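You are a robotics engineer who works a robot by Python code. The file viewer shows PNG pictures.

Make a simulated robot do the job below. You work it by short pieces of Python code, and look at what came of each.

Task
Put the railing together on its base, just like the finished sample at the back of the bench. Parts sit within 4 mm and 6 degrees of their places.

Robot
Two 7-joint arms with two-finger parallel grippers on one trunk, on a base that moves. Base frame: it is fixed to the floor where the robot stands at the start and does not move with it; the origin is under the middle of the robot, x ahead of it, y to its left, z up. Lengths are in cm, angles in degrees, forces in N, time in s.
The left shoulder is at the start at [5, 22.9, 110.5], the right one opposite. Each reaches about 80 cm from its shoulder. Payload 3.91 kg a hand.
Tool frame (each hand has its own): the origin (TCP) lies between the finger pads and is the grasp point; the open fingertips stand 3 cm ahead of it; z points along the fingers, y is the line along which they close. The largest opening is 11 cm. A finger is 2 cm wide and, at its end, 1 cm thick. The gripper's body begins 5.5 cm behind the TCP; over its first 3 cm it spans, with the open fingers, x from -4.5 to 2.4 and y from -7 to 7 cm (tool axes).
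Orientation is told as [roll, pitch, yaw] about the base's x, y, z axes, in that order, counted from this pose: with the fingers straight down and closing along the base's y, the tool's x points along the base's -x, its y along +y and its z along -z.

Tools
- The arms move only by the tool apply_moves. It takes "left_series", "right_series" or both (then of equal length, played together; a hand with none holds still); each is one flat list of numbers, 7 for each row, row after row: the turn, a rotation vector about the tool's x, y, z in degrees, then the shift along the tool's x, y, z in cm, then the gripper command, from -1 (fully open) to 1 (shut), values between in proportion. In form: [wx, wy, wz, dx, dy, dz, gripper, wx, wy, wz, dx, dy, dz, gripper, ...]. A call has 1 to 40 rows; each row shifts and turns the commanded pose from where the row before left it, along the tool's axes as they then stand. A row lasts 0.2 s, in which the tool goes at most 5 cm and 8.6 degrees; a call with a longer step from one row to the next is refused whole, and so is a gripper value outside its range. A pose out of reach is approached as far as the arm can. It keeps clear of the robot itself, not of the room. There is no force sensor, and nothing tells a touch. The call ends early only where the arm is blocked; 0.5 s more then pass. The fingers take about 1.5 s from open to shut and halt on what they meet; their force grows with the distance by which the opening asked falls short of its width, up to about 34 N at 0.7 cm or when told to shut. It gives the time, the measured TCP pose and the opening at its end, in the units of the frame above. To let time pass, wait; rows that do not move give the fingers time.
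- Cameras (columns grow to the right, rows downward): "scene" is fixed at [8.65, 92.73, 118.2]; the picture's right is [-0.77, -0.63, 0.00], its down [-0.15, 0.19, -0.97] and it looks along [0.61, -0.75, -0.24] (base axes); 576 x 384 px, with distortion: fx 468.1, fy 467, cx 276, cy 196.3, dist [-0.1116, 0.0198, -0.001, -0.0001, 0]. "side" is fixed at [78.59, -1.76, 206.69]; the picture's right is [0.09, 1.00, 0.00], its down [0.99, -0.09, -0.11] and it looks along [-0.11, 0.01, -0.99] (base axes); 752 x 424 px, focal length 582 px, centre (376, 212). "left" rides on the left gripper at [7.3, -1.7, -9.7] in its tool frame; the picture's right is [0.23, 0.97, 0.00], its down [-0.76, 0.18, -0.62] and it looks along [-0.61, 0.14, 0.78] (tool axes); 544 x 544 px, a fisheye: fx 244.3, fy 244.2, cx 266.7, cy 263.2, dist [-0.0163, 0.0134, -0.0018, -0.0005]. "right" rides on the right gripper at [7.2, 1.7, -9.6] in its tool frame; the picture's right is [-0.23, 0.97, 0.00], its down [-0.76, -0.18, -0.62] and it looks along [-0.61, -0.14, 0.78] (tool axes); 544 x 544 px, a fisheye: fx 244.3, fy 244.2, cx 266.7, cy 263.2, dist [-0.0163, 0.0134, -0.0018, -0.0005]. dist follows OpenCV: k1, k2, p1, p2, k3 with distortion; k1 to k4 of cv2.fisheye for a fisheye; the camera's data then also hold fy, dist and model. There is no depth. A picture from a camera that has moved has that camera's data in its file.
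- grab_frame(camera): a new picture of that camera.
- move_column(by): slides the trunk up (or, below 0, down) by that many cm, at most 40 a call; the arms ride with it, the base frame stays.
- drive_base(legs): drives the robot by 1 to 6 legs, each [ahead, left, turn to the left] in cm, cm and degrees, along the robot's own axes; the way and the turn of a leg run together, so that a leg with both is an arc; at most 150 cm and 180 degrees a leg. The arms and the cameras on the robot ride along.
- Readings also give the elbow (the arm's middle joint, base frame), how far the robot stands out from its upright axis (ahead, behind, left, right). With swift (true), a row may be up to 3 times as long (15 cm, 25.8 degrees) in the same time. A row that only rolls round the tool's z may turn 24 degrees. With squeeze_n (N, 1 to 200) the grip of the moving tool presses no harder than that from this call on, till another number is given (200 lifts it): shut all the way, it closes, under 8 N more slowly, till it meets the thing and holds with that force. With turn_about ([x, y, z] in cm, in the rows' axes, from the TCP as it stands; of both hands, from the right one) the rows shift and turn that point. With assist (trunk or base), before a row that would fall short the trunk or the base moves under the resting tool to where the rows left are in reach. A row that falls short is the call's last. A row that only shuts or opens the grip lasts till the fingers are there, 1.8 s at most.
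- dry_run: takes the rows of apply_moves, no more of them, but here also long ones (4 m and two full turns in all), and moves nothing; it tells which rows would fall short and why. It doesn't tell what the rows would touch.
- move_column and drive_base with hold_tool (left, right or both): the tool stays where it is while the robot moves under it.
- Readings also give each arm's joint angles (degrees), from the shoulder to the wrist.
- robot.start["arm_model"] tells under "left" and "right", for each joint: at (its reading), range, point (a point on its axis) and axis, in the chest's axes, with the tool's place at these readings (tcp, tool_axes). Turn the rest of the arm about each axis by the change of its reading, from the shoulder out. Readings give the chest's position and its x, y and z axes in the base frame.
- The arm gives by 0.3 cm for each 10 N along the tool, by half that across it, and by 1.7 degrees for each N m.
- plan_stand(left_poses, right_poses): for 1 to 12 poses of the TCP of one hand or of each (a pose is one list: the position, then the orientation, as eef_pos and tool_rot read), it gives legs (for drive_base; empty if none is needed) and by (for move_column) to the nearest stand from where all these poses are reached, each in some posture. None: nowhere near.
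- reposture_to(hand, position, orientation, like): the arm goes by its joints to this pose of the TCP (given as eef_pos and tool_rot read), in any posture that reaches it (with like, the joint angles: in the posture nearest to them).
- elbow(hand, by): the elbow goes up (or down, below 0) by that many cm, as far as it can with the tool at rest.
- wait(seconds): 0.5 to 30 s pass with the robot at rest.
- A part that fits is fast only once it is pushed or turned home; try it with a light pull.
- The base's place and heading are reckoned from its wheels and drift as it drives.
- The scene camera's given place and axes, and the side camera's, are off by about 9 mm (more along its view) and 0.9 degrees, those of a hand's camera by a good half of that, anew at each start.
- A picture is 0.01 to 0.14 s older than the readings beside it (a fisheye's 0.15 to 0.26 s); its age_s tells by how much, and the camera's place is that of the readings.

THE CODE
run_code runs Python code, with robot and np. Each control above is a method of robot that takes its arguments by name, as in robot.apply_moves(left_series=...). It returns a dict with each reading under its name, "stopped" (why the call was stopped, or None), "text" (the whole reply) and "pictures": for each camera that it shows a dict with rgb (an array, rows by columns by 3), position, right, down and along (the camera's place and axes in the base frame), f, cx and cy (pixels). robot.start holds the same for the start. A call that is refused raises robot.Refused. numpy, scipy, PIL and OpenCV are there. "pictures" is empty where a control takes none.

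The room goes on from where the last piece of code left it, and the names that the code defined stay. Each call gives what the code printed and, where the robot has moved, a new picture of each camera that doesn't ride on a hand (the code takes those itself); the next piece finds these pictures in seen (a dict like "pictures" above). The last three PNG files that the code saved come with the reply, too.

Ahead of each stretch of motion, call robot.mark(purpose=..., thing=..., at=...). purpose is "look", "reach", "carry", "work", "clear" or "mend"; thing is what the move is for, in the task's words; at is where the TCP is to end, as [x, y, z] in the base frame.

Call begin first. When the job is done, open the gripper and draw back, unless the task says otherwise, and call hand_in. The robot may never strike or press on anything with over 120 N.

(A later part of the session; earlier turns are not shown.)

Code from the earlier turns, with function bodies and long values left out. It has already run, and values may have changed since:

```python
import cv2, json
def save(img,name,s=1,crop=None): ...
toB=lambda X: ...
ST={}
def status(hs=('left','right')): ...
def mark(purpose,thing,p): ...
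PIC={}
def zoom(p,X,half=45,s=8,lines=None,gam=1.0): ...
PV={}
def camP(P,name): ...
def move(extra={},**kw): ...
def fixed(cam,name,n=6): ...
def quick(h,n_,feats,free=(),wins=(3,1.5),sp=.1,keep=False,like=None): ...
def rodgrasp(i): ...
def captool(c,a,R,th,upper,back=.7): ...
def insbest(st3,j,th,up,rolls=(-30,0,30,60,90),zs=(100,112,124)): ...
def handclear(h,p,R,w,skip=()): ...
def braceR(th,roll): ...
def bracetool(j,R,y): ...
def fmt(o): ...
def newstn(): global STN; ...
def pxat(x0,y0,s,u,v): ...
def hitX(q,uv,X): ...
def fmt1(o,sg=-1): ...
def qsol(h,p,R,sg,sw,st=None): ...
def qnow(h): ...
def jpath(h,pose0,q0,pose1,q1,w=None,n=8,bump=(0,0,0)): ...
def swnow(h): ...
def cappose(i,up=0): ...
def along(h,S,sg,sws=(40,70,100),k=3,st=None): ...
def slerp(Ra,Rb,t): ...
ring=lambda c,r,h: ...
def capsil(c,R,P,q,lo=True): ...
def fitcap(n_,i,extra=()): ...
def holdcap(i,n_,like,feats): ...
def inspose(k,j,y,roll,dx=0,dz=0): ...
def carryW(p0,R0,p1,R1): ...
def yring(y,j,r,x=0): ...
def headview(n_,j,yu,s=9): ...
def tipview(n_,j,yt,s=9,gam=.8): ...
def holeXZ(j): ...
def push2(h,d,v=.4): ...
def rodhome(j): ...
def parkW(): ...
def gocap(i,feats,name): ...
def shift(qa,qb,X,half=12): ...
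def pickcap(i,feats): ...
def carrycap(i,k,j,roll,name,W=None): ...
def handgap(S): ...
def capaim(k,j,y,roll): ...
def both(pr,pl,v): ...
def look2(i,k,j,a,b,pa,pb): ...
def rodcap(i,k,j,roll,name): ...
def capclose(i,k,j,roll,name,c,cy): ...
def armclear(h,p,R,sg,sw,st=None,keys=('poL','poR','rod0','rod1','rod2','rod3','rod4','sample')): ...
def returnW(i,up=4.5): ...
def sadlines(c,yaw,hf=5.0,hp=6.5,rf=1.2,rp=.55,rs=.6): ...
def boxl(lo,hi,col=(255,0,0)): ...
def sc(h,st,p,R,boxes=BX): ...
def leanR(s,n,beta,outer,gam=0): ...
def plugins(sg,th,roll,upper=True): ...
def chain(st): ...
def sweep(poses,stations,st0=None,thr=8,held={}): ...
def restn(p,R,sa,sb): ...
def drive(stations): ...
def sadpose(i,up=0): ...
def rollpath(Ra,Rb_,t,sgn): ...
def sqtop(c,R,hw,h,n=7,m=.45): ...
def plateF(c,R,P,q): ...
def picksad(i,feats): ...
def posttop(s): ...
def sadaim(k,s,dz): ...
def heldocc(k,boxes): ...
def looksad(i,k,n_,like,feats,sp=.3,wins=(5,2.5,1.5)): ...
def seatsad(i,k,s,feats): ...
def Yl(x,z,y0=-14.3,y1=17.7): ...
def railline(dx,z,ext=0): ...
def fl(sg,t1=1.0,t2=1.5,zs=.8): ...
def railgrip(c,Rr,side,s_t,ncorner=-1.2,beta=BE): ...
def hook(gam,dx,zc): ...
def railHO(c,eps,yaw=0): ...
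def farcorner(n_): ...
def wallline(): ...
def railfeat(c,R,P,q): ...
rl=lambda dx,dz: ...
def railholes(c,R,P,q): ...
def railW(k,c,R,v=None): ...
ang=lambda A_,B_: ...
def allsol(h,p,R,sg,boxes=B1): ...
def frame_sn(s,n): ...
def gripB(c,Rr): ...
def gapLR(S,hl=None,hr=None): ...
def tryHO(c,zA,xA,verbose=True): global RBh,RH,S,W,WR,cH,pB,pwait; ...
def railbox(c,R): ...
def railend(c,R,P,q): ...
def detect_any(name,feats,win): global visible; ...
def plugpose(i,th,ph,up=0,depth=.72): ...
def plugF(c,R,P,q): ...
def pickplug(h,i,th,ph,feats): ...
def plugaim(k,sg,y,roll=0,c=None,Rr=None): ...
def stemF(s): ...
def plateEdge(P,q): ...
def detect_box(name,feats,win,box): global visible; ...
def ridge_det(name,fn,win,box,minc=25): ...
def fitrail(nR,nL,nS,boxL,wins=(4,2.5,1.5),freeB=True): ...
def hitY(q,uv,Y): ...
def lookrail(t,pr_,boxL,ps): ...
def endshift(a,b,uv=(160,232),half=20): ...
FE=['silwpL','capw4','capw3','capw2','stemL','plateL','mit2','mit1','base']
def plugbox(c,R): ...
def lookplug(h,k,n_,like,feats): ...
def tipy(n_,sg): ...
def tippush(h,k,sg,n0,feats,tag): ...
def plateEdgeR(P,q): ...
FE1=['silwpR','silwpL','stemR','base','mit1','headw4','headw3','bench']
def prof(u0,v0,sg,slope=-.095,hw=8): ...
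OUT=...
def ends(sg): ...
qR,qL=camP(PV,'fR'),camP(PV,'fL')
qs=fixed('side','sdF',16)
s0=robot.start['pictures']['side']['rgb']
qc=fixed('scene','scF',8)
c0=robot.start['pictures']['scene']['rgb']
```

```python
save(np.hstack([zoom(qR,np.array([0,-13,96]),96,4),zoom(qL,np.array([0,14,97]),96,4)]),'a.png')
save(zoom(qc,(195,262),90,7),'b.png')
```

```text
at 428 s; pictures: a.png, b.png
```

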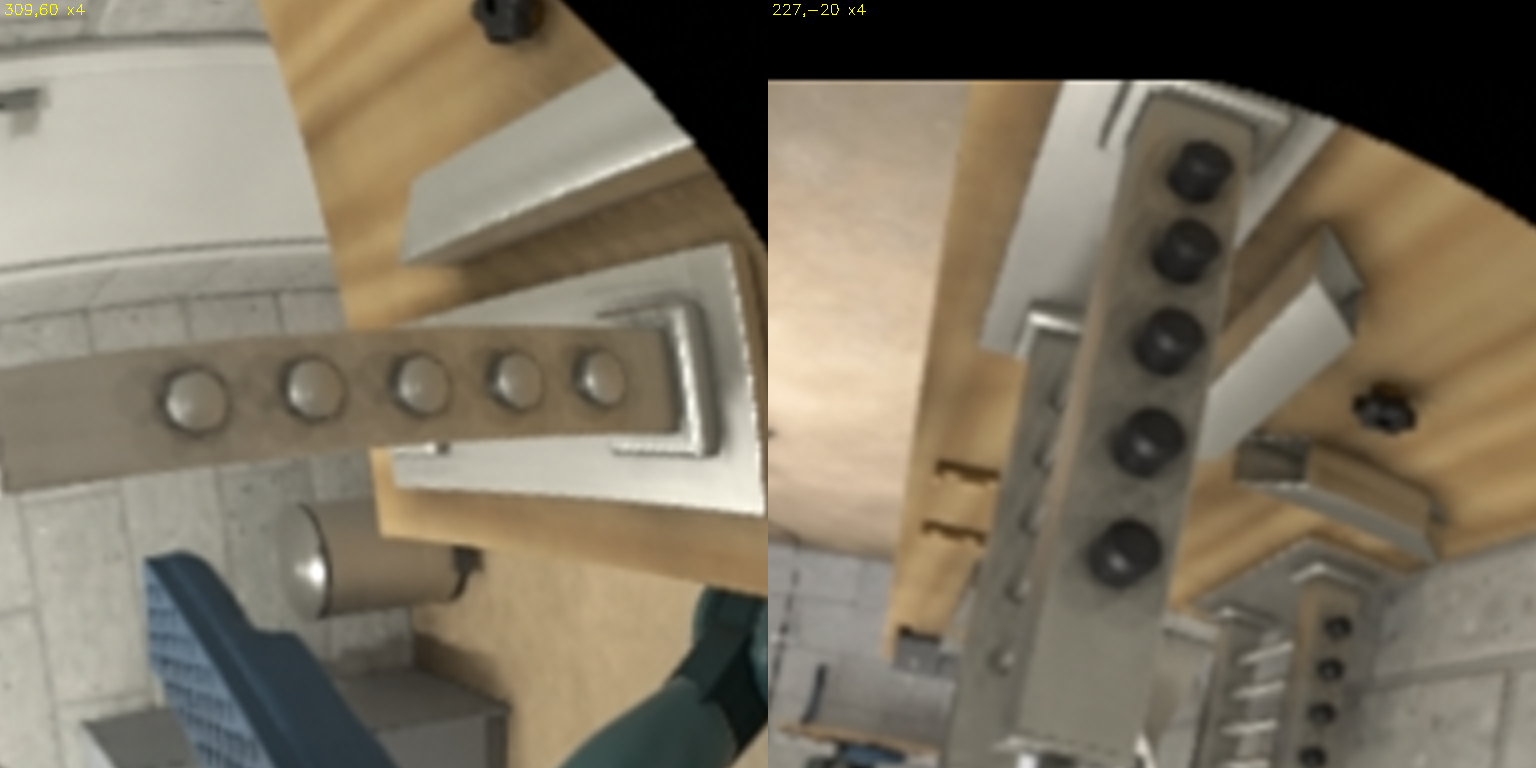

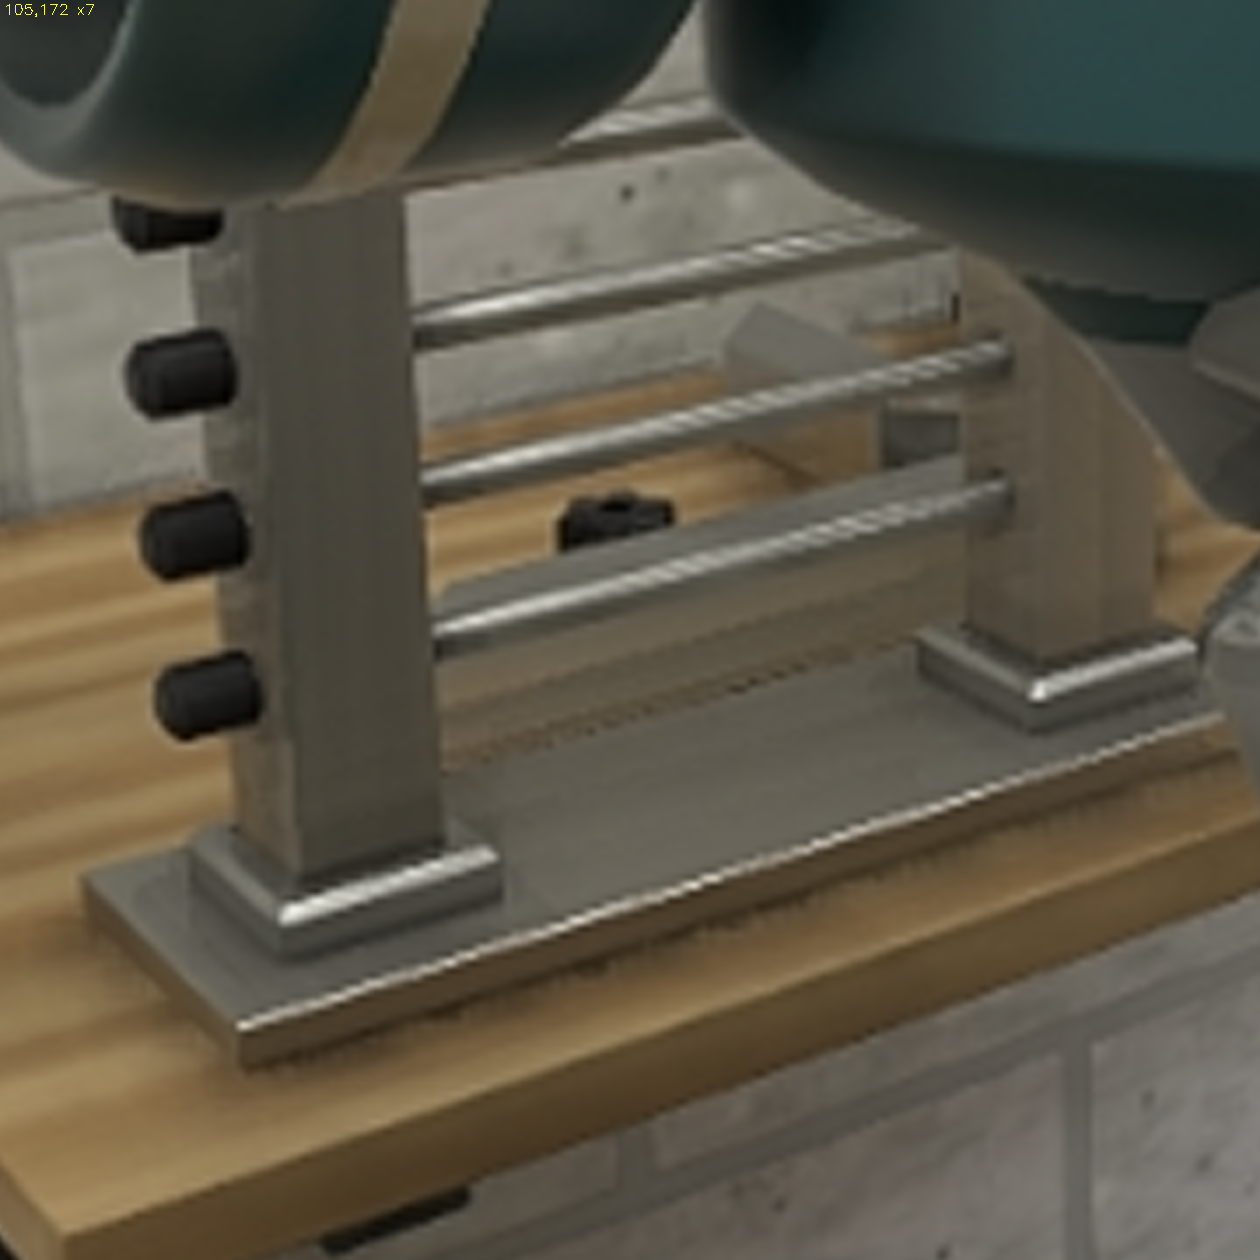

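Request:
hand_in()

```text
Handed in.
```

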